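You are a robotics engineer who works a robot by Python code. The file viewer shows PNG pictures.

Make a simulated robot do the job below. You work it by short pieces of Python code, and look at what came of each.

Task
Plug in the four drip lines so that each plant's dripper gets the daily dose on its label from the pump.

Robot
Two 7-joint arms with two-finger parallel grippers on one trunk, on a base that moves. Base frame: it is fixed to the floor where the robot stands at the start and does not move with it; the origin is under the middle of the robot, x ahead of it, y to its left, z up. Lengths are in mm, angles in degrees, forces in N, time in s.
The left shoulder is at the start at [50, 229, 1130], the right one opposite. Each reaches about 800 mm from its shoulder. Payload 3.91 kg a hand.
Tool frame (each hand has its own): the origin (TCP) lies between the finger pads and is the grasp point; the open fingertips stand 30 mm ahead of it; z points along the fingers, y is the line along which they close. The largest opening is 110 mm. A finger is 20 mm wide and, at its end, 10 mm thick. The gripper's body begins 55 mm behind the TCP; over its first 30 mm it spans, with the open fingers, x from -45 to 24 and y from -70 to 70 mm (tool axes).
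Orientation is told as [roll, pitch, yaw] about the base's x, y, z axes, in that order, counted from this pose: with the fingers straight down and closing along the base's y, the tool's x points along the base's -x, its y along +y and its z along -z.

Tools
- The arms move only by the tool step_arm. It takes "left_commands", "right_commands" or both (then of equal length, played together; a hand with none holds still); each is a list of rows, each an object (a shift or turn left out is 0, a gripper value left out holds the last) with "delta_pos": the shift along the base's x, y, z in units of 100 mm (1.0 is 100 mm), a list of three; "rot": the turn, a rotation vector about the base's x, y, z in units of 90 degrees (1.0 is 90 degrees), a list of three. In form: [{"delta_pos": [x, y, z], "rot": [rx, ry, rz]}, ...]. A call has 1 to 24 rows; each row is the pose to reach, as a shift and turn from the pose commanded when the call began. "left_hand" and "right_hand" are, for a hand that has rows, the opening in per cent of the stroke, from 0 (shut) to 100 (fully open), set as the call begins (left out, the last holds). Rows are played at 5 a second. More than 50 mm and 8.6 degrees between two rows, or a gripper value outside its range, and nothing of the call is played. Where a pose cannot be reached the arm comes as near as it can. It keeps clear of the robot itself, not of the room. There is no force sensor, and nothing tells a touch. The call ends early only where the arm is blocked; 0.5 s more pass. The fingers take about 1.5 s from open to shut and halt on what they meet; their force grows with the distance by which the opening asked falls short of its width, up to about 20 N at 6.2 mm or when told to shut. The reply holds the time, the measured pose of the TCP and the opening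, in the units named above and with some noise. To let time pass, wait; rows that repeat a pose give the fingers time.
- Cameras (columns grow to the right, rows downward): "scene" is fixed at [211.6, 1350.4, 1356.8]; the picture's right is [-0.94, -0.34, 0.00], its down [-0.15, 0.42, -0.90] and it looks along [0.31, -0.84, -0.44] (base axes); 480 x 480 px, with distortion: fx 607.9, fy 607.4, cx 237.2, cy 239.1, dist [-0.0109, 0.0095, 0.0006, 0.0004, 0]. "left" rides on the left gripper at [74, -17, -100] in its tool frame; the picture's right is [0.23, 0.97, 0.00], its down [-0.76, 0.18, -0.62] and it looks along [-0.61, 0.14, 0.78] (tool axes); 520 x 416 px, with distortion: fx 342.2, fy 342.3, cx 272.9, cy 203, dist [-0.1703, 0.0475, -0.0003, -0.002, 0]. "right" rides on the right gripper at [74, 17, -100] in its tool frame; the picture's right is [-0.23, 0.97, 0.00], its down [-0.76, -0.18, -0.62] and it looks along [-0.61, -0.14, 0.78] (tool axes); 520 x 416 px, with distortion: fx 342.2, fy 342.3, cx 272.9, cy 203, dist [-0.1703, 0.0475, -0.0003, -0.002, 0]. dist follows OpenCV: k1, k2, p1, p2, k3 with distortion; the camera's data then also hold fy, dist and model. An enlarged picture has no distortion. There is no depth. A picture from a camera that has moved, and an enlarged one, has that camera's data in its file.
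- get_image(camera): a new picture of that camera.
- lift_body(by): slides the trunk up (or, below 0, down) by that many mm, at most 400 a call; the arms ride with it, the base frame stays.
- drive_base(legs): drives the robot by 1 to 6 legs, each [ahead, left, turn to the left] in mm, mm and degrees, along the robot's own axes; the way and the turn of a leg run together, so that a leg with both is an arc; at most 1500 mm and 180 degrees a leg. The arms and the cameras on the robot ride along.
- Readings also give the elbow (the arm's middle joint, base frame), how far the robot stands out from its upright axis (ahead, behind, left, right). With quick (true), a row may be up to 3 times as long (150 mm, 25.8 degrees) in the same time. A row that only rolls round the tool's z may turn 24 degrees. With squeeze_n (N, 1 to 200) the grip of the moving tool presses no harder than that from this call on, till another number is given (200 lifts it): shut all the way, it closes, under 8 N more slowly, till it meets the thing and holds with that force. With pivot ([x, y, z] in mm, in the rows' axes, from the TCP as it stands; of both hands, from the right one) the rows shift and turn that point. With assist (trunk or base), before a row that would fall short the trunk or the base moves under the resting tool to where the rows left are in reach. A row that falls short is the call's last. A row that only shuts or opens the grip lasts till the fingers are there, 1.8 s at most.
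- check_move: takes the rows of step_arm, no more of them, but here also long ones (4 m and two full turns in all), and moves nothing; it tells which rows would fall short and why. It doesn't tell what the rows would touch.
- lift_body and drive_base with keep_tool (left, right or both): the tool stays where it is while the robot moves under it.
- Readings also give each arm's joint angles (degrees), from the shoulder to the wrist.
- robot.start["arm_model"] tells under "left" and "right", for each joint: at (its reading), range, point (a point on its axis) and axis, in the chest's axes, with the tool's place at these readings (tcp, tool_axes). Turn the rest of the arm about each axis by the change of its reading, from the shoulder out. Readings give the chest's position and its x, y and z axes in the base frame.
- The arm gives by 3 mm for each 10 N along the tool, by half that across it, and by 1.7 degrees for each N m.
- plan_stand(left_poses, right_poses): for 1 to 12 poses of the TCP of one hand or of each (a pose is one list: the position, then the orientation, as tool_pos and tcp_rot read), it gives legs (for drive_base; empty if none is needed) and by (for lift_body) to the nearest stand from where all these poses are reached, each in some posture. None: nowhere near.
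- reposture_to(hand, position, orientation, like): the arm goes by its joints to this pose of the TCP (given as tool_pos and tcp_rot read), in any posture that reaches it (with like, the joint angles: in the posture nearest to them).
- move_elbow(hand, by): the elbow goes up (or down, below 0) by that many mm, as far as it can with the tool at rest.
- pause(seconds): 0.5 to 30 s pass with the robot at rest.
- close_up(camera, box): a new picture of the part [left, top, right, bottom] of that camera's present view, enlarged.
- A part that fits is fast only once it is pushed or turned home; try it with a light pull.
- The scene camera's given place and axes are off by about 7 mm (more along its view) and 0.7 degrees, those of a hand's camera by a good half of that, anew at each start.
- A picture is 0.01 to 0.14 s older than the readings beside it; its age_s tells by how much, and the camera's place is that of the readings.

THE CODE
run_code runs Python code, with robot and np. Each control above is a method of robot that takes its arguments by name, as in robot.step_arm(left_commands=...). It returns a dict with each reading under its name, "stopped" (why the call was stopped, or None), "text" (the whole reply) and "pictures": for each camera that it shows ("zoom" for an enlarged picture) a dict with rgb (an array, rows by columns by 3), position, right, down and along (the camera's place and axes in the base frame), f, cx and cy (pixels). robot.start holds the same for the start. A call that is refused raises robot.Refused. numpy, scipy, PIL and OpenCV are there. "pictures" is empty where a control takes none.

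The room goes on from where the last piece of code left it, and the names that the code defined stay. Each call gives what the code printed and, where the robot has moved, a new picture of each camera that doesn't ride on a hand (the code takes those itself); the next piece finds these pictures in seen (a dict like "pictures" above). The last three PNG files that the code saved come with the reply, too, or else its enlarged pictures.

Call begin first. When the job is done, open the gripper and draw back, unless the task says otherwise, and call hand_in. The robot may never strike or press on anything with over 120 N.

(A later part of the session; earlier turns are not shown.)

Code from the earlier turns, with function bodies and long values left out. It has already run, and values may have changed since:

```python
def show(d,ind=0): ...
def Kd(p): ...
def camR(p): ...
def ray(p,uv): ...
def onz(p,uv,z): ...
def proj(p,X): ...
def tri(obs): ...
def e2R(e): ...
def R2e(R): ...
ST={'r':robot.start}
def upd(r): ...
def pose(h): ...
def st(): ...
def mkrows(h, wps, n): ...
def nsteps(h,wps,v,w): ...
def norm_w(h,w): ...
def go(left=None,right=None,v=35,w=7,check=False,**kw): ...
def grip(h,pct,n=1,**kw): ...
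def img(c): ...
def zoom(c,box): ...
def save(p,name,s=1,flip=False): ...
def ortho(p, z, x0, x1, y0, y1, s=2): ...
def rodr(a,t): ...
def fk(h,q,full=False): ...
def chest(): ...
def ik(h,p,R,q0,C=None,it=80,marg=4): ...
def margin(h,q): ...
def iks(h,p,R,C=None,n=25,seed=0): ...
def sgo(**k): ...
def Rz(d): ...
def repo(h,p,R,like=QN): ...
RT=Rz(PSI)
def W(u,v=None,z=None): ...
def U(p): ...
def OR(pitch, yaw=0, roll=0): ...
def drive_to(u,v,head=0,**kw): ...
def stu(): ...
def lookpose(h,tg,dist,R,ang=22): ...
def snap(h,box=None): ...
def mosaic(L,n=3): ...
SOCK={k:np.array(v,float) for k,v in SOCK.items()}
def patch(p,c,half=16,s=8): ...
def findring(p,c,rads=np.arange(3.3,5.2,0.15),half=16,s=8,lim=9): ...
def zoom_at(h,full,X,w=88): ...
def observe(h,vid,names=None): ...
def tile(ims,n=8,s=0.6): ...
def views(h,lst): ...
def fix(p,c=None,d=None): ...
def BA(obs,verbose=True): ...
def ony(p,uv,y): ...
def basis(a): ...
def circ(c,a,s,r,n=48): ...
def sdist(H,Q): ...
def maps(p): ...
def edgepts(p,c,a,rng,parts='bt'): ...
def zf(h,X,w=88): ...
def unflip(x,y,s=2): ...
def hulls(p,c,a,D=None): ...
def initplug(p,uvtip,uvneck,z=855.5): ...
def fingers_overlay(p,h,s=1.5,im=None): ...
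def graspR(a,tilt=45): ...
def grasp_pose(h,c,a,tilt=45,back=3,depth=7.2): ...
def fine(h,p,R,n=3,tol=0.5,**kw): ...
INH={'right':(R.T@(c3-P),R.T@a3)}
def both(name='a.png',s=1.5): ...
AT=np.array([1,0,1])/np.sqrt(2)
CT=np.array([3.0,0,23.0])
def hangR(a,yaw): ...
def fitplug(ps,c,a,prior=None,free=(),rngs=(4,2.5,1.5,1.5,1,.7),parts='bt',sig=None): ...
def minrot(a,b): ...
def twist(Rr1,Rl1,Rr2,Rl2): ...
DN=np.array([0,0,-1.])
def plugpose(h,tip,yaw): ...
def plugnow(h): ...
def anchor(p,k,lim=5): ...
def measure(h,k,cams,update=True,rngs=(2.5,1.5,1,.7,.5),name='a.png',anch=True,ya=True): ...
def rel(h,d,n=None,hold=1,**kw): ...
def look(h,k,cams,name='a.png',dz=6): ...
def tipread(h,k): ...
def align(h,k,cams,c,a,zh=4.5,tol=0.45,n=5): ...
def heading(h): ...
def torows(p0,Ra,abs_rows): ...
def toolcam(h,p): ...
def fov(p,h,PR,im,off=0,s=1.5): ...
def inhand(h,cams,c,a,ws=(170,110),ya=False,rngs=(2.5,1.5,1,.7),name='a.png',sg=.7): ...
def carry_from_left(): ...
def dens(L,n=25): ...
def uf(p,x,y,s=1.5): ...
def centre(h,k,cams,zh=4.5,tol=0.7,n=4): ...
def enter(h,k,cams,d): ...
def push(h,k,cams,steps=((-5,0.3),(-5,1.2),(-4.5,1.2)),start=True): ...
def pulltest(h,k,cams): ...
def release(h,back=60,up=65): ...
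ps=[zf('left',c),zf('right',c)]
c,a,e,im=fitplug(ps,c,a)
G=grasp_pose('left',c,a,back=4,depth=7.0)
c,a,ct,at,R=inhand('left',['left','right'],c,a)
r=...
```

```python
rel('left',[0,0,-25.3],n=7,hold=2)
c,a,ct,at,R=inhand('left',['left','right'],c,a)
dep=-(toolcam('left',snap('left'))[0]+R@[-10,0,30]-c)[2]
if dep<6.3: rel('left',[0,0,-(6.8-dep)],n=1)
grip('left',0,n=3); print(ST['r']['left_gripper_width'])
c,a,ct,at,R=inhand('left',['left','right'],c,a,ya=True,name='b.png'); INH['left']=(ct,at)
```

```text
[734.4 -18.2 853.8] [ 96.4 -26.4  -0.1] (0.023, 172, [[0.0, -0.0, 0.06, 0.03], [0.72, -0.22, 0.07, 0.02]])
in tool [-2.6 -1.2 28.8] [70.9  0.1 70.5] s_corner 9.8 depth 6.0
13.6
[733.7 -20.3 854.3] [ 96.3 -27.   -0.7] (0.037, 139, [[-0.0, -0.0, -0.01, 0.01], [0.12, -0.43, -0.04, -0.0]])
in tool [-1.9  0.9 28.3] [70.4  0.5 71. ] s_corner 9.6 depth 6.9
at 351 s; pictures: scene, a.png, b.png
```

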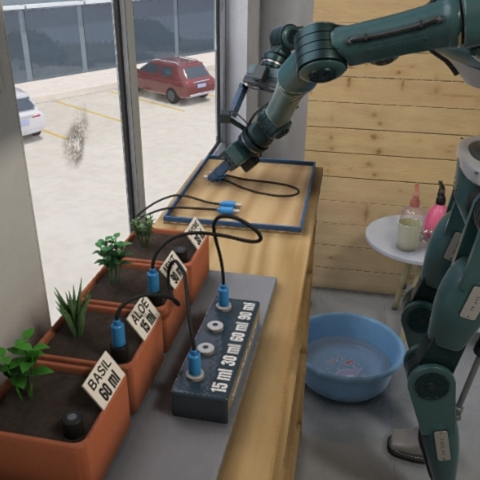

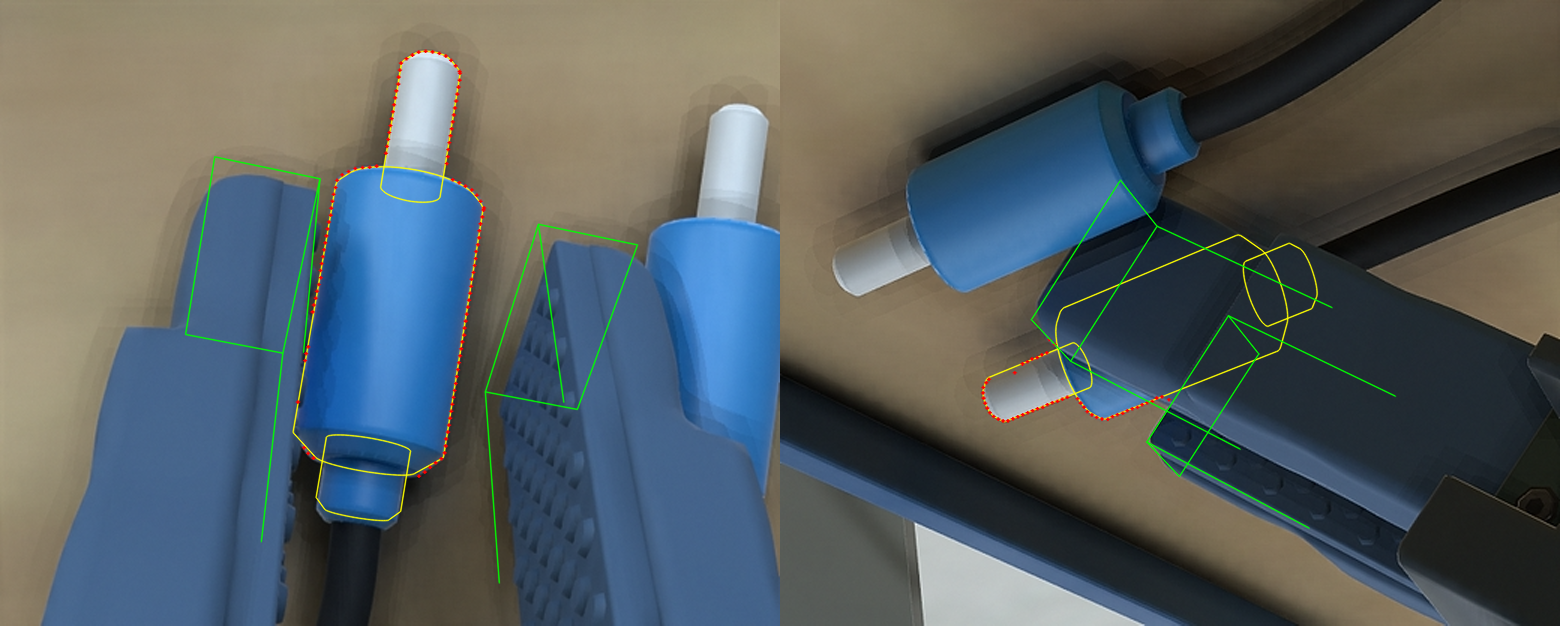

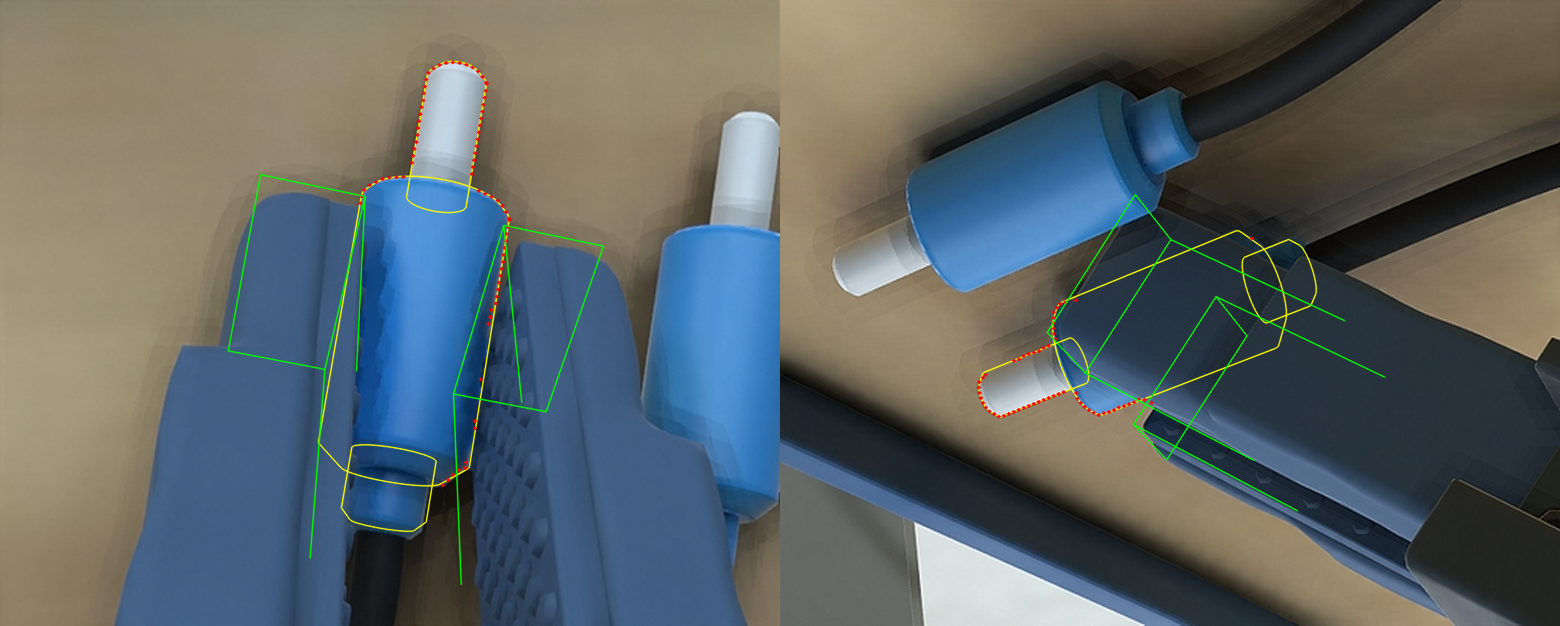

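```python
sgo(right=(W(530,-210,1060),OR(-40,40)))
ok=sgo(left=[(W(690,-10,1000),OR(-45,-15,180)),(W(660,0,1150),OR(-55,-18,180)),(W(670,0,1300),OR(-68,-20,172)),(W(700,0,1440),OR(-80,-20,160))],v=18); upd(robot.pause(seconds=3)); stu()
A,B=both(); Sx=fix(snap('scene',[170,40,330,200])); save(Sx,'b.png',1.5)
```

```text
OFF left [0.6 1.5 2.2] 0.3
left uvz [ 701.     1.7 1441.7] e [  63.4   67.5 -135. ] w 13.6 q [126.3, 22.9, -97.4, 96.0, 48.8, -54.1, -81.8] elb [ 422.2  349.6 1441.6]
right uvz [ 531.9 -210.8 1058.3] e [ -0.2 -40.   40.3] w 109.9 q [28.8, 74.4, -38.6, 132.6, 65.8, -53.7, 12.6] elb [ 230.8 -504.4 1195.5]
stand [124.6  17.6   0. ] -0.9 chest z 1271.6 t 364.5
at 366 s; pictures: scene, a.png, b.png
```

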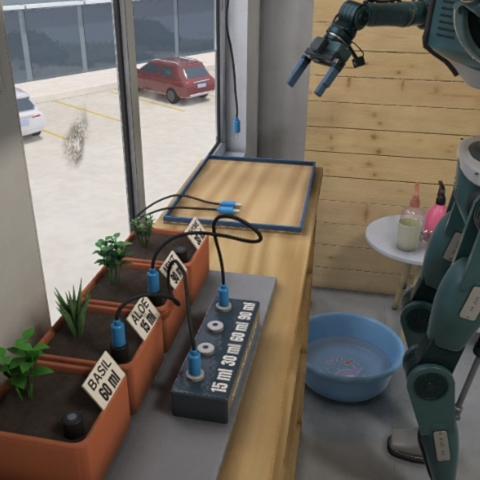

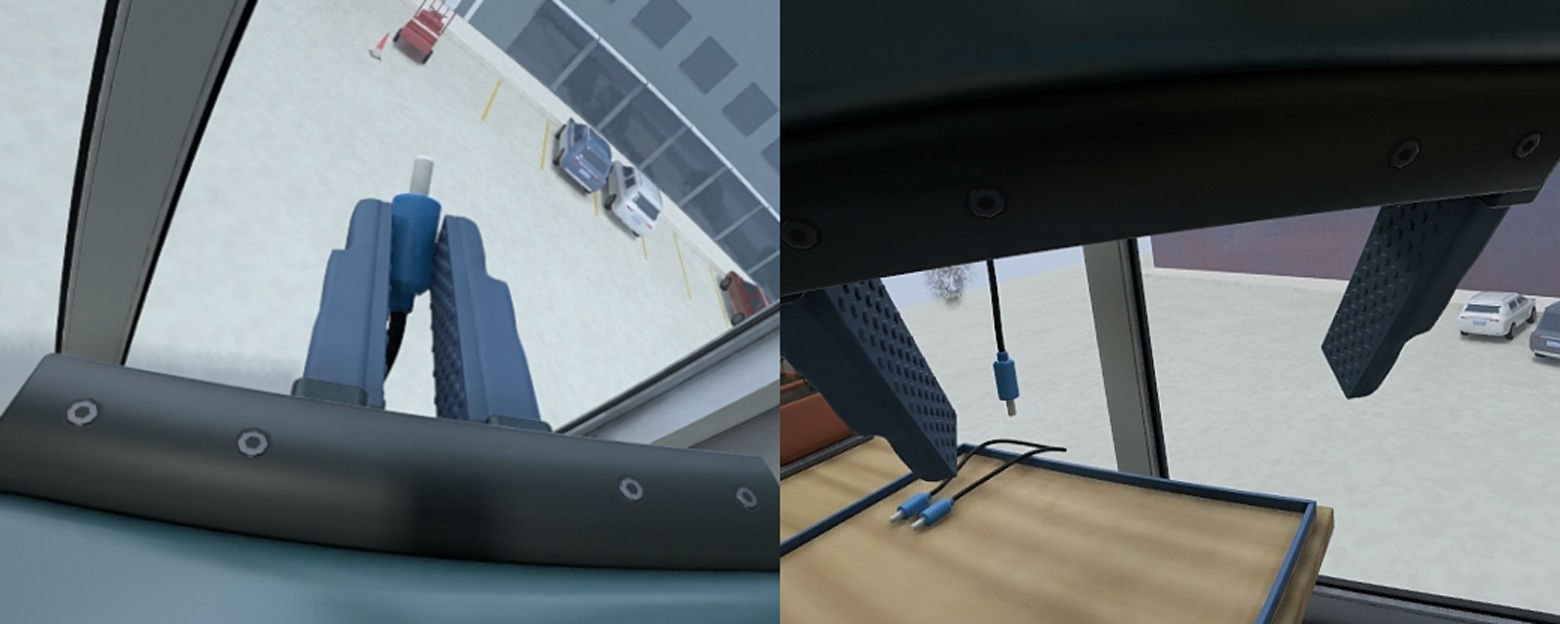

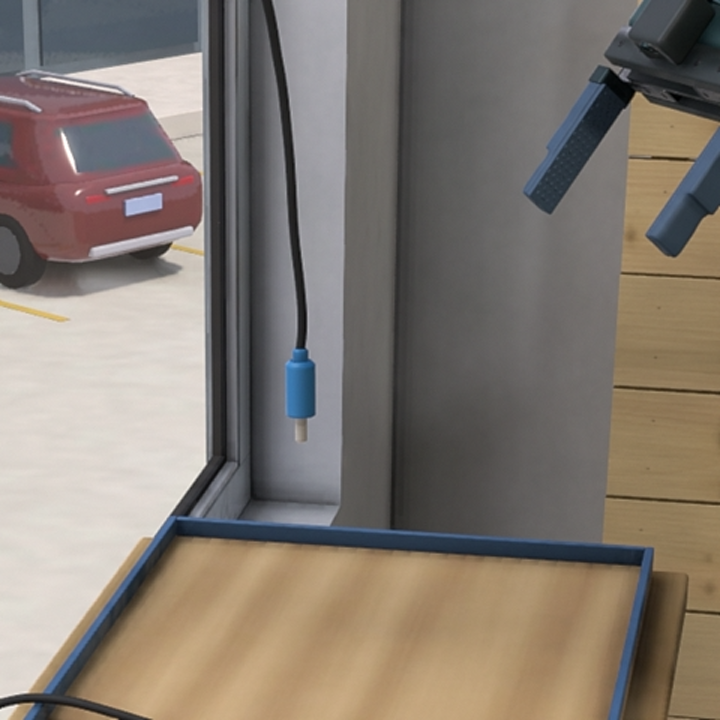

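```python
c,e=tri([(B,unflip(1006-780,380,1.5)),(Sx,(300/1.5,388/1.5))]); print(U(c),e)
def take_hanging(h,c,yaw):
    a=DN.copy(); R=hangR(a,yaw); hd=RT@Rz(yaw)[:,0]
    if not sgo(**{h:(c-R@CT-hd*80,R),h+'_hand':40}): return
    upd(robot.pause(seconds=1))
    c,a,ct,at,R=inhand(h,[h,'scene'],c,a,ws=(110,80),rngs=(4,2.5,1.5,1,.7),sg=1.5)
    R=hangR(a,yaw); sgo(**{h:(c-R@CT,R)},v=15); upd(robot.pause(seconds=0.7))
    return inhand(h,[h,'scene'],c,a,ws=(170,80),sg=1.5,name='b.png')
c,a,ct,at,R=take_hanging('right',c,15)
```

```text
[672.7   1.9 991.4] [1.3 1.3]
[674.8   2.7 989.8] [  -1.8    1.6 -100. ] (0.061, 147, [[-0.0, 0.0, 0.18, -0.09], [0.94, 2.9, -0.01, 0.04]])
in tool [-55.4   2.   83. ] [71.3  1.5 70.1] s_corner 9.5 depth -5.7
OFF right [ 1.2  2.6 -2.1] 0.7
[675.2   2.4 990.9] [  -1.4   -0.  -100. ] (0.056, 87, [[-0.0, 0.0, 0.05, 0.08], [0.63, 1.95, 0.08, 0.07]])
in tool [ 3.1 -1.5 19.7] [71.4 -0.9 70. ] s_corner 12.1 depth -1.9
at 372 s; pictures: scene, a.png, b.png
```

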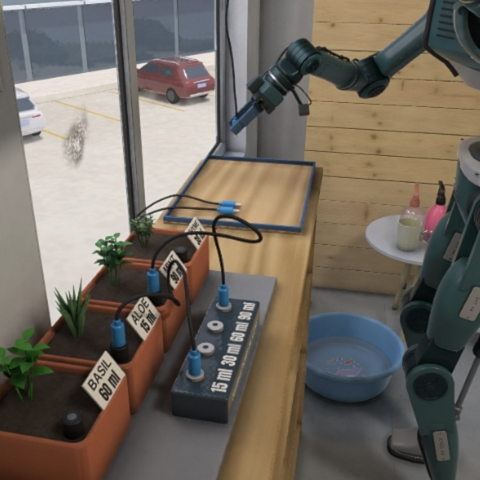

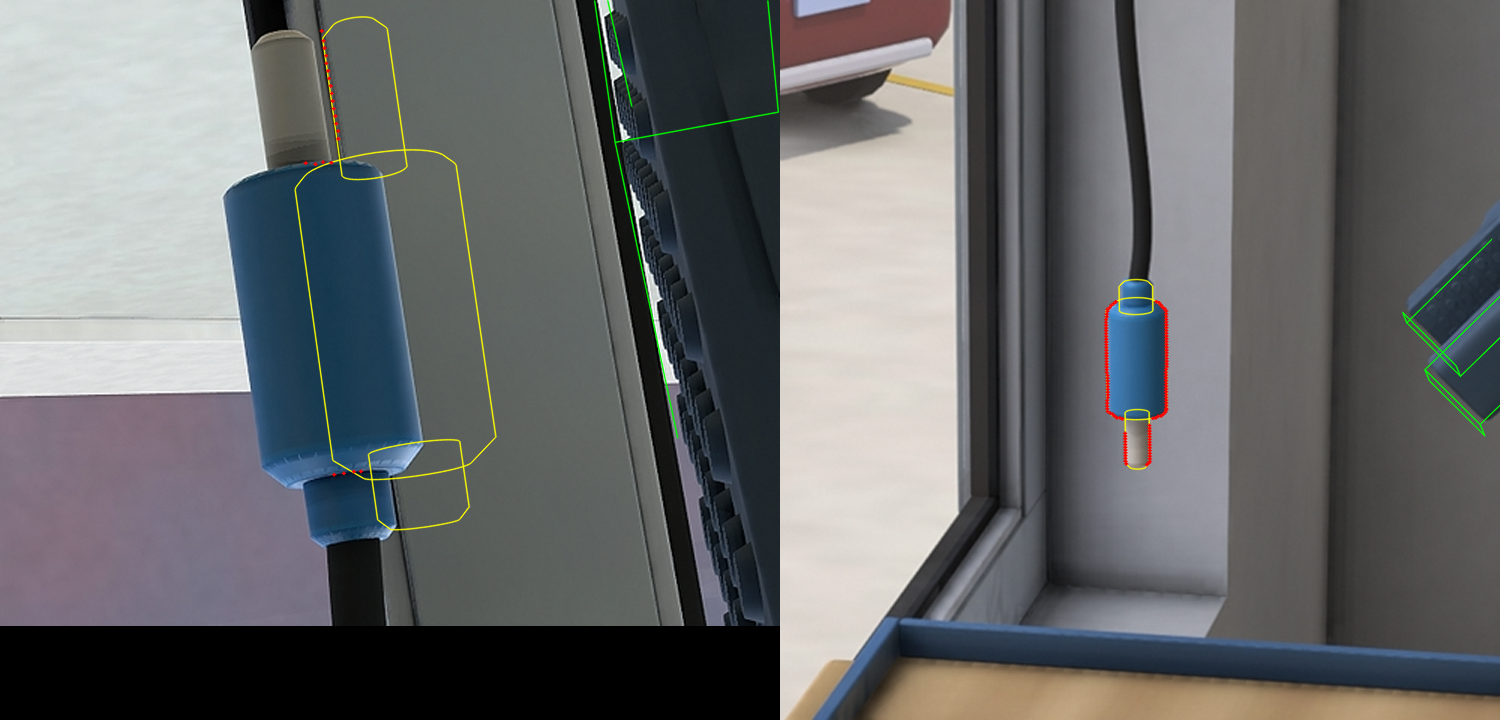

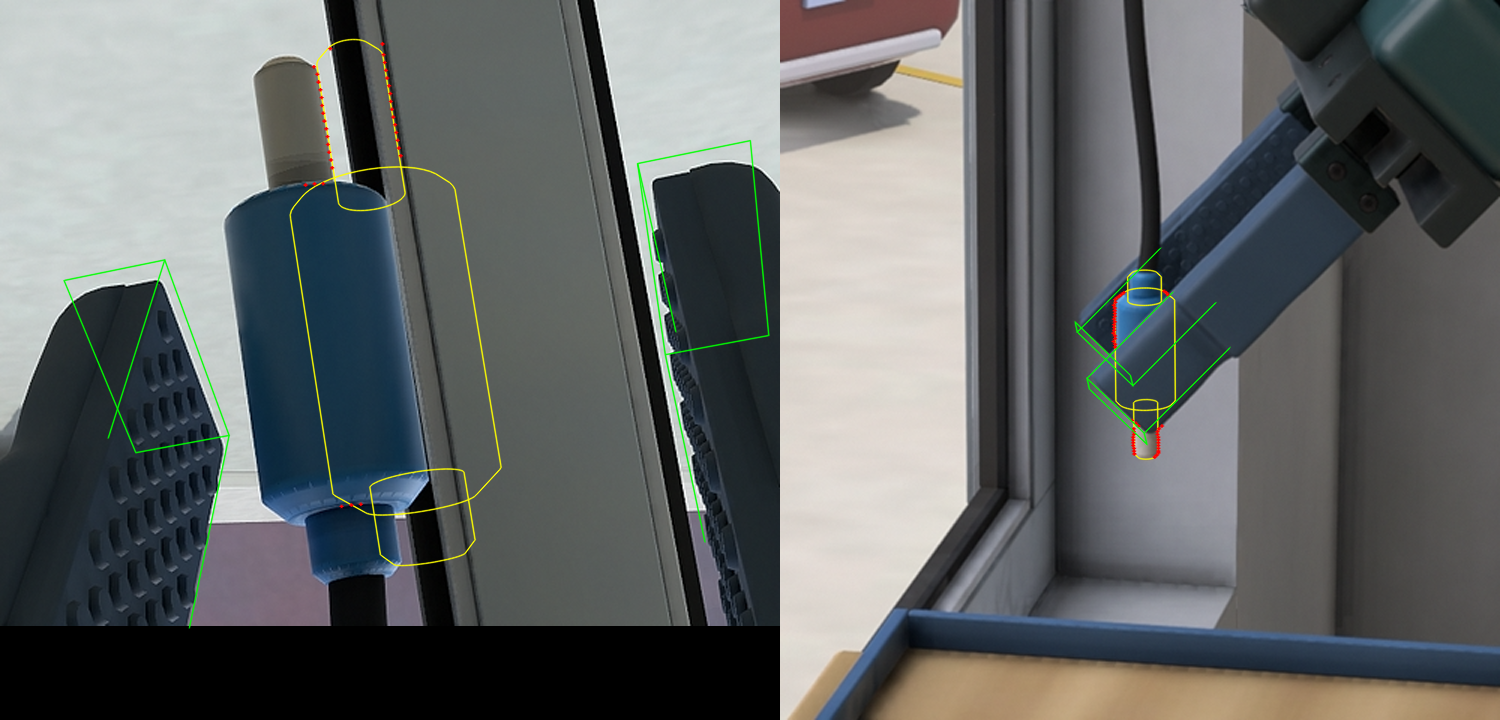

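```python
c,a,ct,at,R=inhand('right',['right','scene'],c-R[:,1]*6.3,a,ws=(170,80),sg=1.5)
rel('right',R@(ct-np.array([3,-0.3,22.5]))); upd(robot.pause(seconds=0.5))
c,a,ct,at,R=inhand('right',['right','scene'],c,a,ws=(170,80),sg=1.5,name='b.png')
```

```text
[677.3  -3.6 991. ] [ -2.    4.1 -99.9] (0.19, 180, [[0.0, 0.0, -0.24, 0.59], [-0.23, 0.06, 0.13, 0.05]])
in tool [ 2.7 -7.9 19.9] [71.   3.3 70.3] s_corner 12.6 depth -1.8
[675.5  -3.  989.9] [ -2.4   3.3 -99.9] (0.088, 185, [[0.0, 0.0, -0.3, 0.51], [1.45, 1.49, 0.07, 0.01]])
in tool [ 3.8  0.1 22.2] [71.3  2.7 70. ] s_corner 9.9 depth -4.2
at 374 s; pictures: scene, a.png, b.png
```

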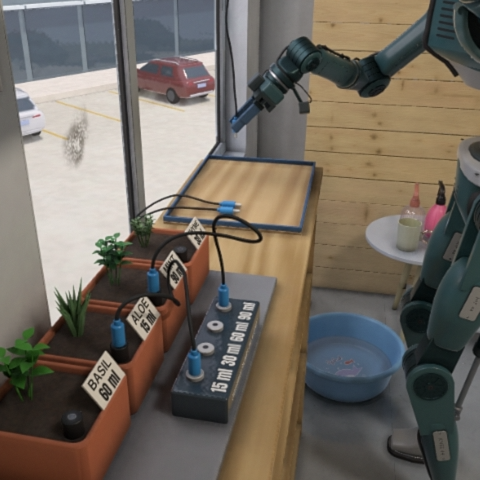

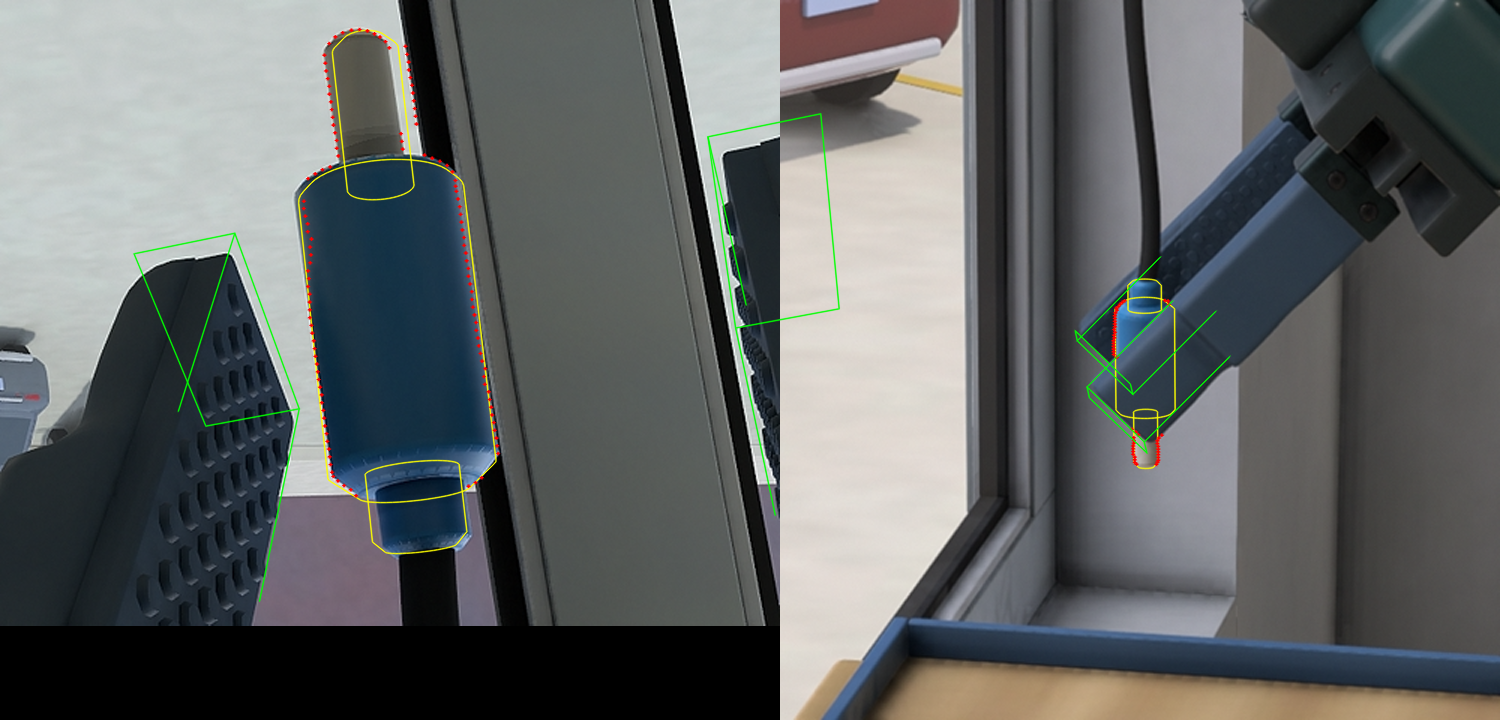

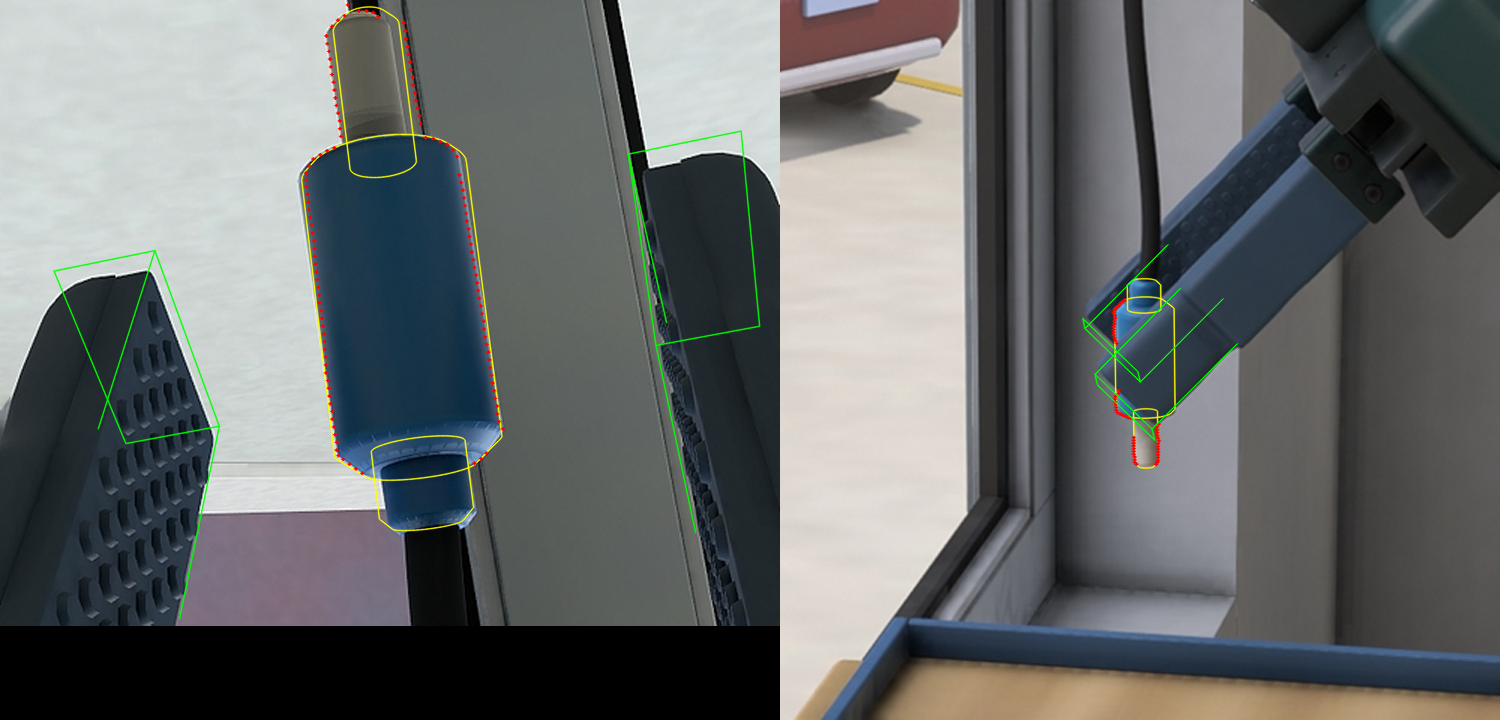

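```python
grip('right',0,n=4); print(ST['r']['right_gripper_width']); INH['right']=(np.array([3.5,0,22.]),AT.copy())
ok=sgo(right=[(W(650,-45,1050),OR(-45,15)),(W(630,-80,1100),OR(-50,15)),(W(620,-100,1150),OR(-55,15))],left=[(W(690,50,1380),OR(-75,-20,115)),(W(660,120,1270),OR(-65,-18,60)),(W(620,140,1150),OR(-55,-15,0))],v=25,w=6); stu()
if ok:
    drive_to(0,18); drive_to(0,590); stu(); A,B=both(); Sx=fix(snap('scene',[70,130,330,390])); save(Sx,'b.png',2)
```

```text
13.5
left uvz [ 621.6  139.1 1149.7] e [  0.2 -55.1 -15.6] w 13.6 q [73.9, 49.4, -74.1, 129.4, 34.5, -74.3, 66.3] elb [ 394.8  465.7 1213.8]
right uvz [ 621.3 -100.2 1148.8] e [  0.7 -54.9  14.4] w 13.4 q [45.5, 33.5, -42.2, 128.0, 26.0, -87.5, 43.6] elb [ 377.2 -371.5 1090. ]
stand [124.6  17.6   0. ] -0.9 chest z 1268.3 t 381.9
stand [ 3.4 20.5  0. ] 0.0
stand [ -6.1 591.6   0. ] 0.5999999999999996
left uvz [ 487.4  722.1 1150.2] e [  0.3 -55.1 -14.7] w 13.6 q [73.9, 49.4, -74.2, 129.4, 34.5, -74.3, 66.2] elb [ 253.7 1042.7 1214.2]
right uvz [ 492.1  483.7 1148.7] e [  0.7 -54.9  15.5] w 13.4 q [45.5, 33.5, -42.2, 128.0, 26.0, -87.5, 43.6] elb [ 250.6  205.6 1096.2]
stand [ -6.1 591.6   0. ] 0.6 chest z 1268.0 t 389.3
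at 389 s; pictures: scene, a.png, b.png
```

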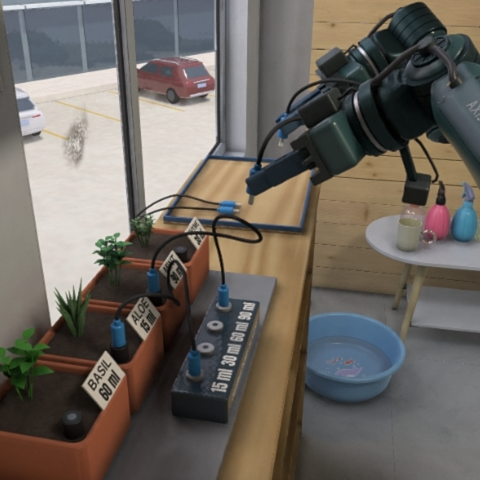

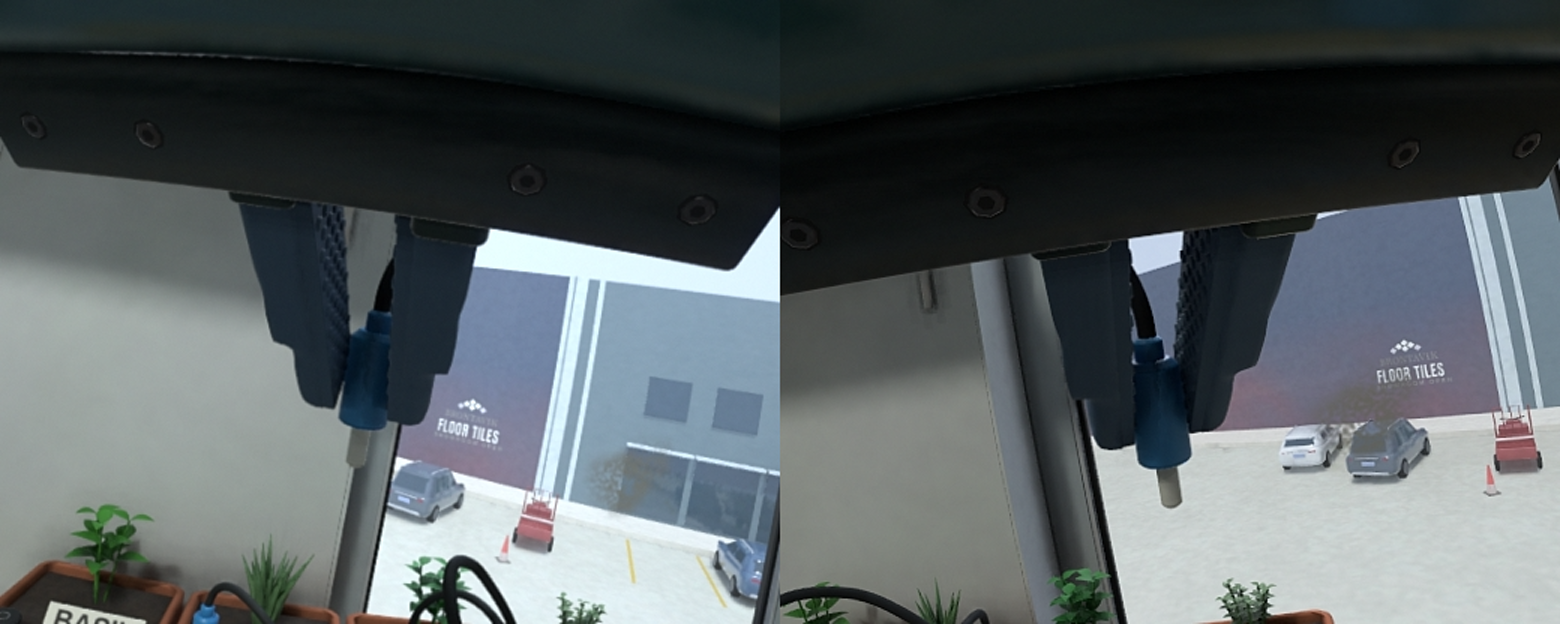

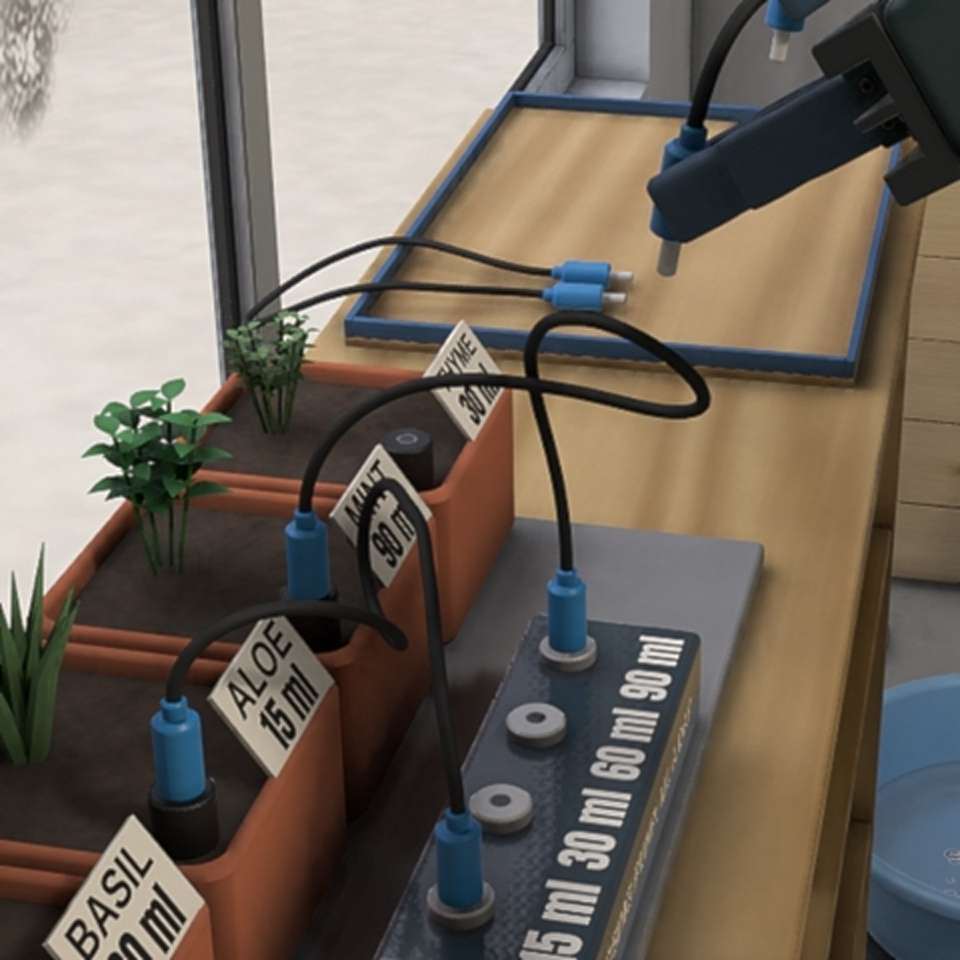

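```python
sgo(left=(W(530,730,1150),OR(-20,-20)),right=(W(530,490,1150),OR(-20,25))); upd(robot.pause(seconds=0.7))
A,B=both(s=1.5)
```

```text
OFF right [-0.1 -2.6  0.9] 0.2
at 392 s; pictures: scene, a.png
```

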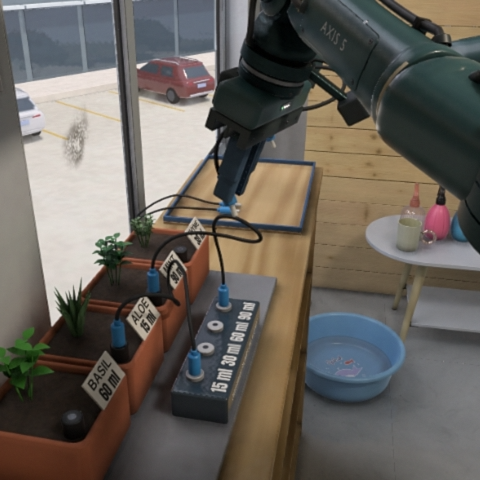

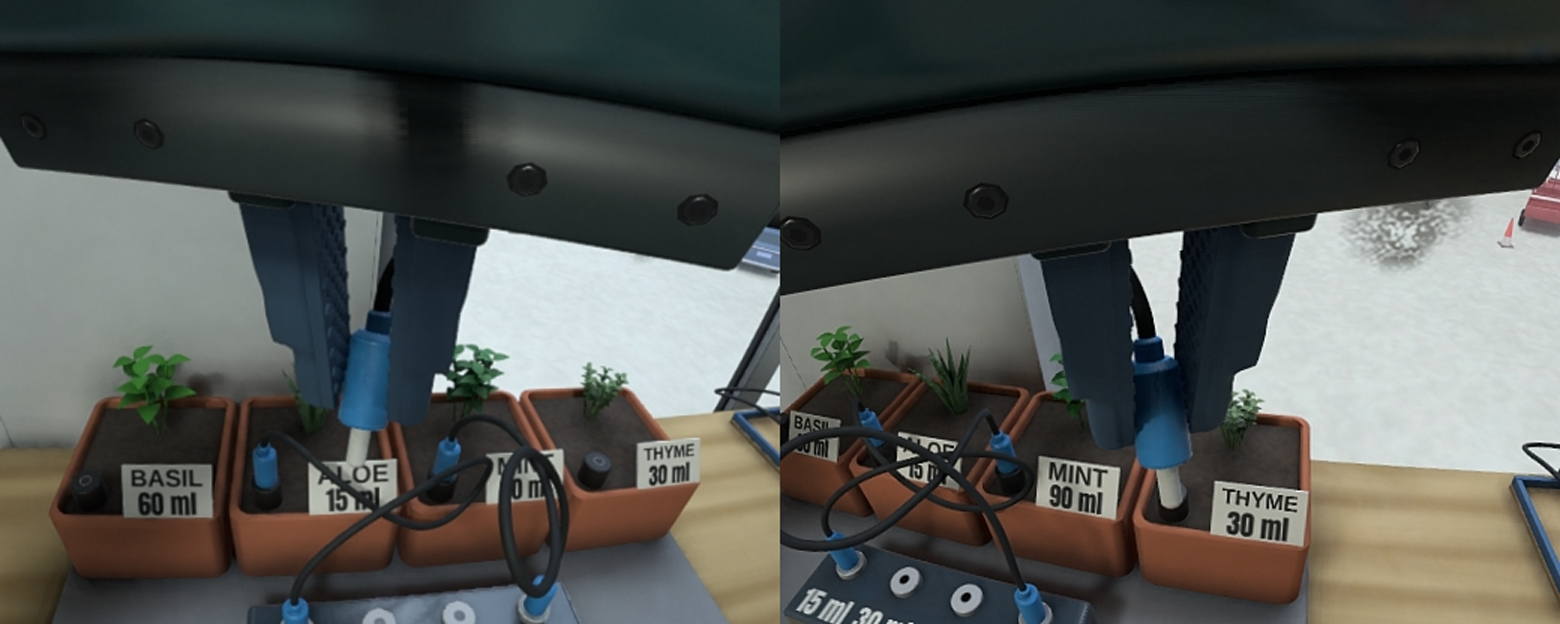

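```python
def curve3(P1,L1_,P2,L2_):
    RR=[ray(P2,uv) for uv in dens(L2_)]
    for i,uv in enumerate(L1_):
        o,v=ray(P1,uv); ds=np.array([(o2-o)@np.cross(v,v2)/np.linalg.norm(np.cross(v,v2)) for o2,v2 in RR]); out=[]
        for j in np.where(ds[:-1]*ds[1:]<0)[0]:
            o2,v2=RR[j]; t=np.linalg.lstsq(np.c_[v,-v2],o2-o,rcond=None)[0]; out.append((round(float(j/25),1),U(o+v*t[0]).round().tolist()))
        print(i,out)
Sc=[(566,565),(556,480),(538,400),(531,360),(550,325),(590,316),(640,335),(690,370),(705,398),(680,412),(620,402),(540,386),(460,379),(390,395),(335,440),(306,505)]
Lc=[(548,575),(560,530),(557,485),(540,458),(520,452),(506,475),(504,520),(517,570),(537,595),(552,570),(555,520),(540,475),(515,435),(485,418),(462,422),(452,438)]
curve3(Sx,[(x/2,y/2) for x,y in Sc],A,[unflip(x,y,1.5) for x,y in Lc])
```

```text
0 [(7.3, [570.0, 618.0, 948.0]), (8.7, [574.0, 597.0, 935.0])]
1 [(0.8, [577.0, 602.0, 974.0]), (6.3, [568.0, 641.0, 995.0]), (9.6, [576.0, 605.0, 976.0])]
2 [(1.8, [581.0, 612.0, 1012.0]), (5.3, [572.0, 650.0, 1031.0]), (10.6, [579.0, 621.0, 1016.0])]
3 [(2.6, [580.0, 626.0, 1034.0]), (4.5, [575.0, 649.0, 1045.0]), (11.2, [578.0, 634.0, 1038.0])]
4 [(3.5, [569.0, 645.0, 1057.0]), (4.0, [567.0, 652.0, 1060.0]), (11.5, [568.0, 647.0, 1058.0])]
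5 [(2.5, [555.0, 643.0, 1061.0]), (4.7, [551.0, 665.0, 1070.0]), (11.1, [554.0, 649.0, 1063.0])]
6 [(1.4, [538.0, 645.0, 1056.0]), (5.8, [533.0, 673.0, 1069.0]), (10.2, [537.0, 648.0, 1058.0])]
7 [(0.2, [519.0, 654.0, 1049.0]), (6.9, [516.0, 672.0, 1057.0]), (9.1, [519.0, 653.0, 1049.0])]
8 [(7.8, [513.0, 662.0, 1043.0]), (8.1, [513.0, 659.0, 1042.0])]
9 [(7.4, [521.0, 660.0, 1036.0]), (8.6, [523.0, 649.0, 1031.0])]
10 [(0.8, [547.0, 630.0, 1023.0]), (6.3, [541.0, 661.0, 1038.0]), (9.6, [547.0, 633.0, 1024.0])]
11 [(2.0, [579.0, 615.0, 1019.0]), (5.2, [571.0, 651.0, 1037.0]), (10.8, [577.0, 625.0, 1024.0])]
12 [(11.8, [606.0, 627.0, 1025.0]), (14.8, [593.0, 673.0, 1047.0])]
13 [(12.8, [629.0, 635.0, 1020.0]), (13.4, [626.0, 647.0, 1026.0])]
14 [(12.6, [658.0, 614.0, 988.0]), (13.7, [649.0, 640.0, 1003.0])]
15 [(11.7, [687.0, 570.0, 934.0])]
at 392 s; pictures: none, as the robot has not moved
```

```python
s=W(SOCK['thyme'])
sgo(right=[(W(590,490,1130),OR(-40,15)),plugpose('right',s+W(-5,-5,80),10),plugpose('right',s+[0,0,25],10)],left=[(W(530,730,1150),OR(-30,-25)),(W(520,725,1140),OR(-33,-28)),(W(515,725,1130),OR(-35,-30))],v=20); upd(robot.pause(seconds=1)); stu(); both()
CM=['right','scene','left']
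c,a=measure('right','thyme',CM,rngs=(3,2.5,1.5,1,.7,.5),name='c.png')
```

```text
left uvz [ 515.9  722.9 1129. ] e [ -0.2 -34.9 -30.2] w 13.6 q [78.1, 46.0, -72.1, 111.1, 66.8, -72.0, 33.8] elb [ 267.7 1032.5 1227.6]
right uvz [ 648.3  515.8 1009.7] e [ -0.6 -44.9  10.3] w 13.4 q [55.3, 17.9, -57.5, 77.9, 24.5, -64.9, 41.4] elb [ 301.5  286.7 1106.8]
stand [ -6.1 591.4   0. ] 0.6 chest z 1268.4 t 396.1
   right ring 0.82 [-0.1 -0.6 -0.2]
   scene ring 0.89 [ 0.1  0.1 -0. ]
   left ring 0.86 [0.7 0.7 0. ]
right thyme tip-socket uvz [3.39, -0.2, 22.84] tilt deg [-0.8 -0.7] in tool [ 2.2  0.  24.1] 45.8 (0.079, 180, [[-0.01, -0.0, -0.01, -0.04], [0.01, 0.0, -0.2, -0.06], [0.01, 0.01, -0.15, -0.04]])
at 396 s; pictures: scene, a.png, c.png
```

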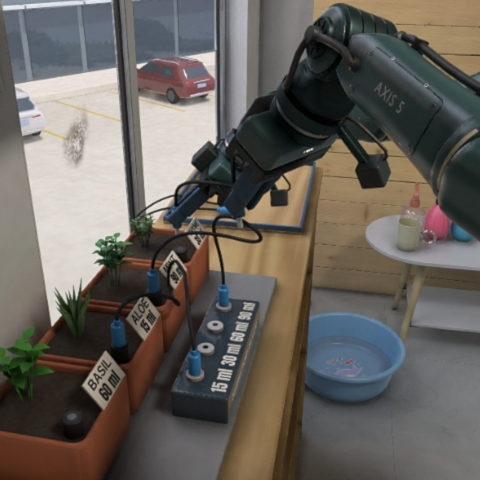

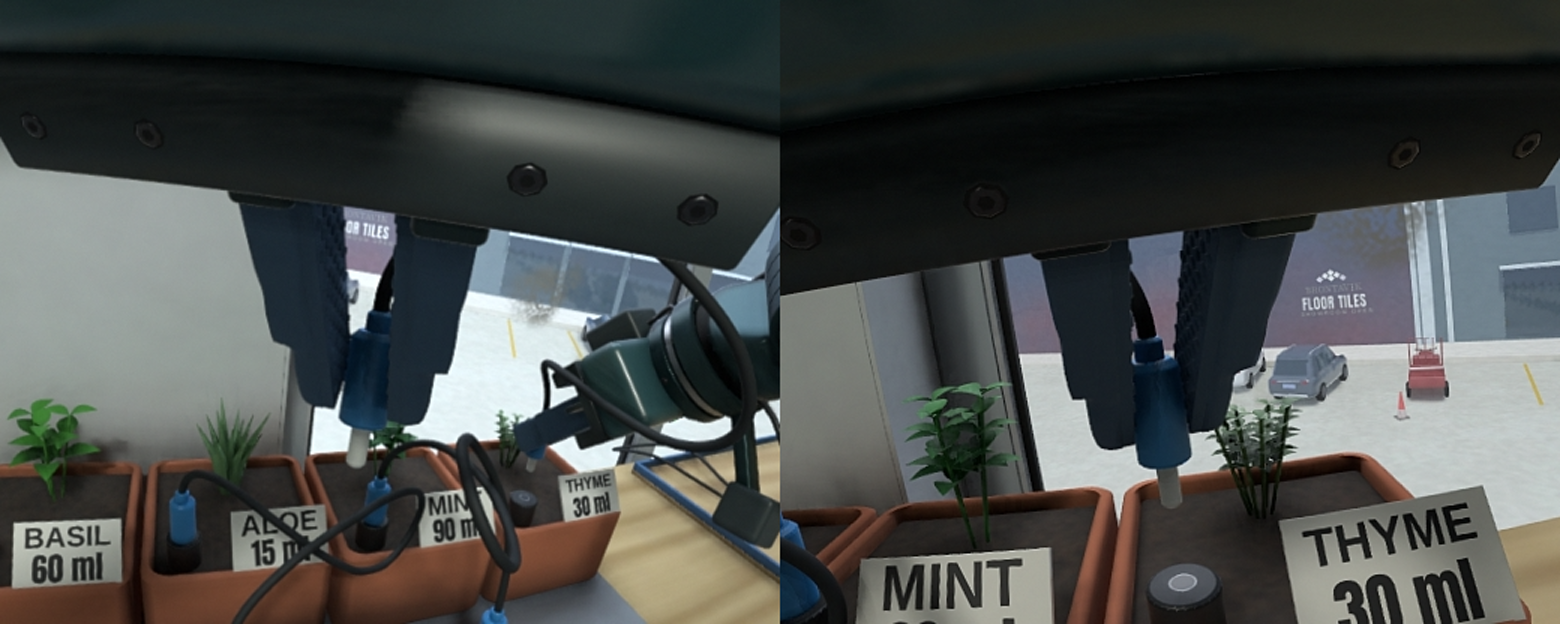

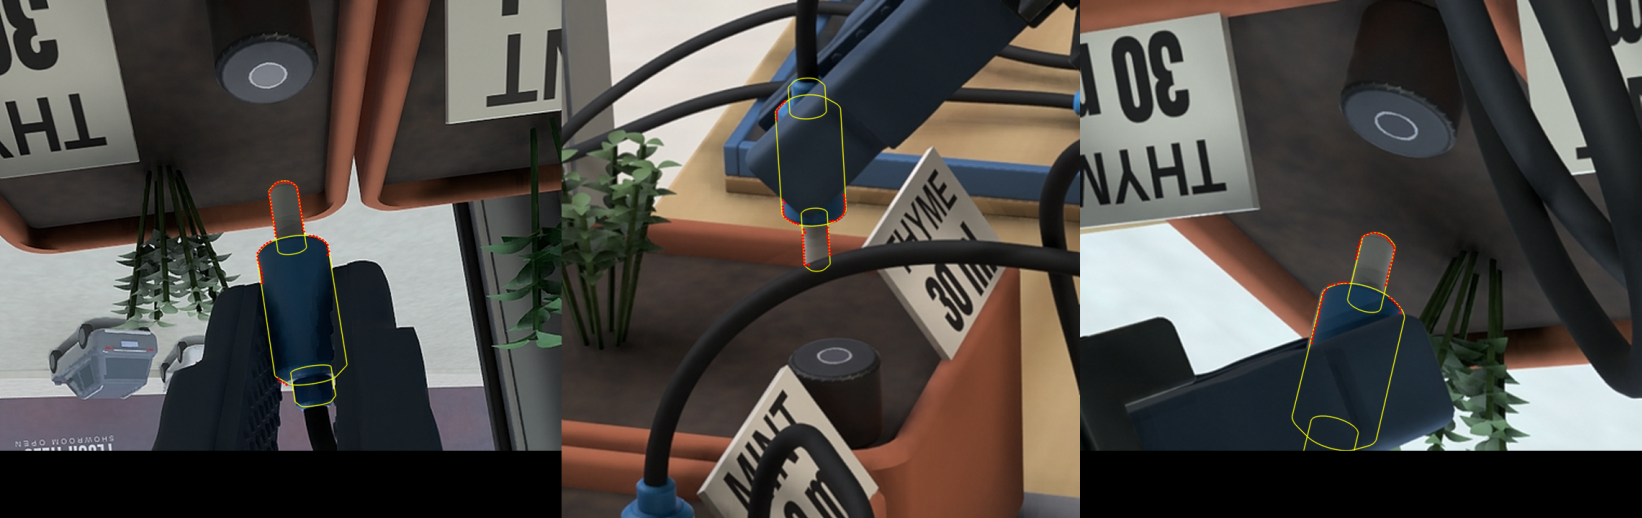

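```python
d=centre('right','thyme',CM)
if d is not None:
    z=enter('right','thyme',CM,d); print(z)
```

```text
right ring 0.82 [-0.1 -0.6 -0.2]
   scene ring 0.9 [ 0.1  0.1 -0. ]
   left ring 0.86 [0.7 0.8 0. ]
right thyme tip-socket uvz [3.38, -0.23, 22.83] tilt deg [-0.8 -0.8] in tool [ 2.2  0.  24.1] 45.8 (0.07, 189, [[-0.01, 0.0, 0.03, -0.05], [0.01, -0.0, -0.2, -0.05], [0.02, 0.0, -0.14, 0.01]])
   right ring 0.81 [0.1 0.9 0.3]
   scene ring 0.87 [ 0.1  0.1 -0. ]
   left ring 0.84 [0.7 0.8 0. ]
right thyme tip-socket uvz [-0.08, 1.33, 5.19] tilt deg [-0.5 -0.5] in tool [ 3.5  0.2 25.3] 45.5 (0.063, 172, [[-0.01, 0.0, 0.02, 0.01], [0.01, 0.01, 0.02, 0.06], [0.01, 0.02, 0.04, 0.05]])
   right ring 0.81 [-0.3 -1.1 -0.5]
   scene ring 0.87 [ 0.1  0.1 -0. ]
   left ring 0.83 [0.8 0.6 0.2]
right thyme tip-socket uvz [0.19, 0.16, 4.29] tilt deg [-0.3 -0.5] in tool [ 2.6  0.3 25.3] 45.3 (0.065, 185, [[-0.02, 0.01, 0.04, 0.04], [0.02, -0.0, 0.07, 0.07], [0.03, 0.0, 0.08, 0.03]])
[ 2.2  0.1 -3.7]
right thyme tip-socket uvz [-0.43, -0.57, -5.15] tilt deg [-0.5 -0.4] in tool [ 5.5 -0.  24.4] 45.5 (0.053, 130, [[-0.6, 0.39, 0.03, 0.01], [0.47, 0.2, -0.02, 0.15], [0.4, 0.05, -0.0, 0.07]])
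-5.153624623381347
at 401 s; pictures: scene, a.png, b.png
```

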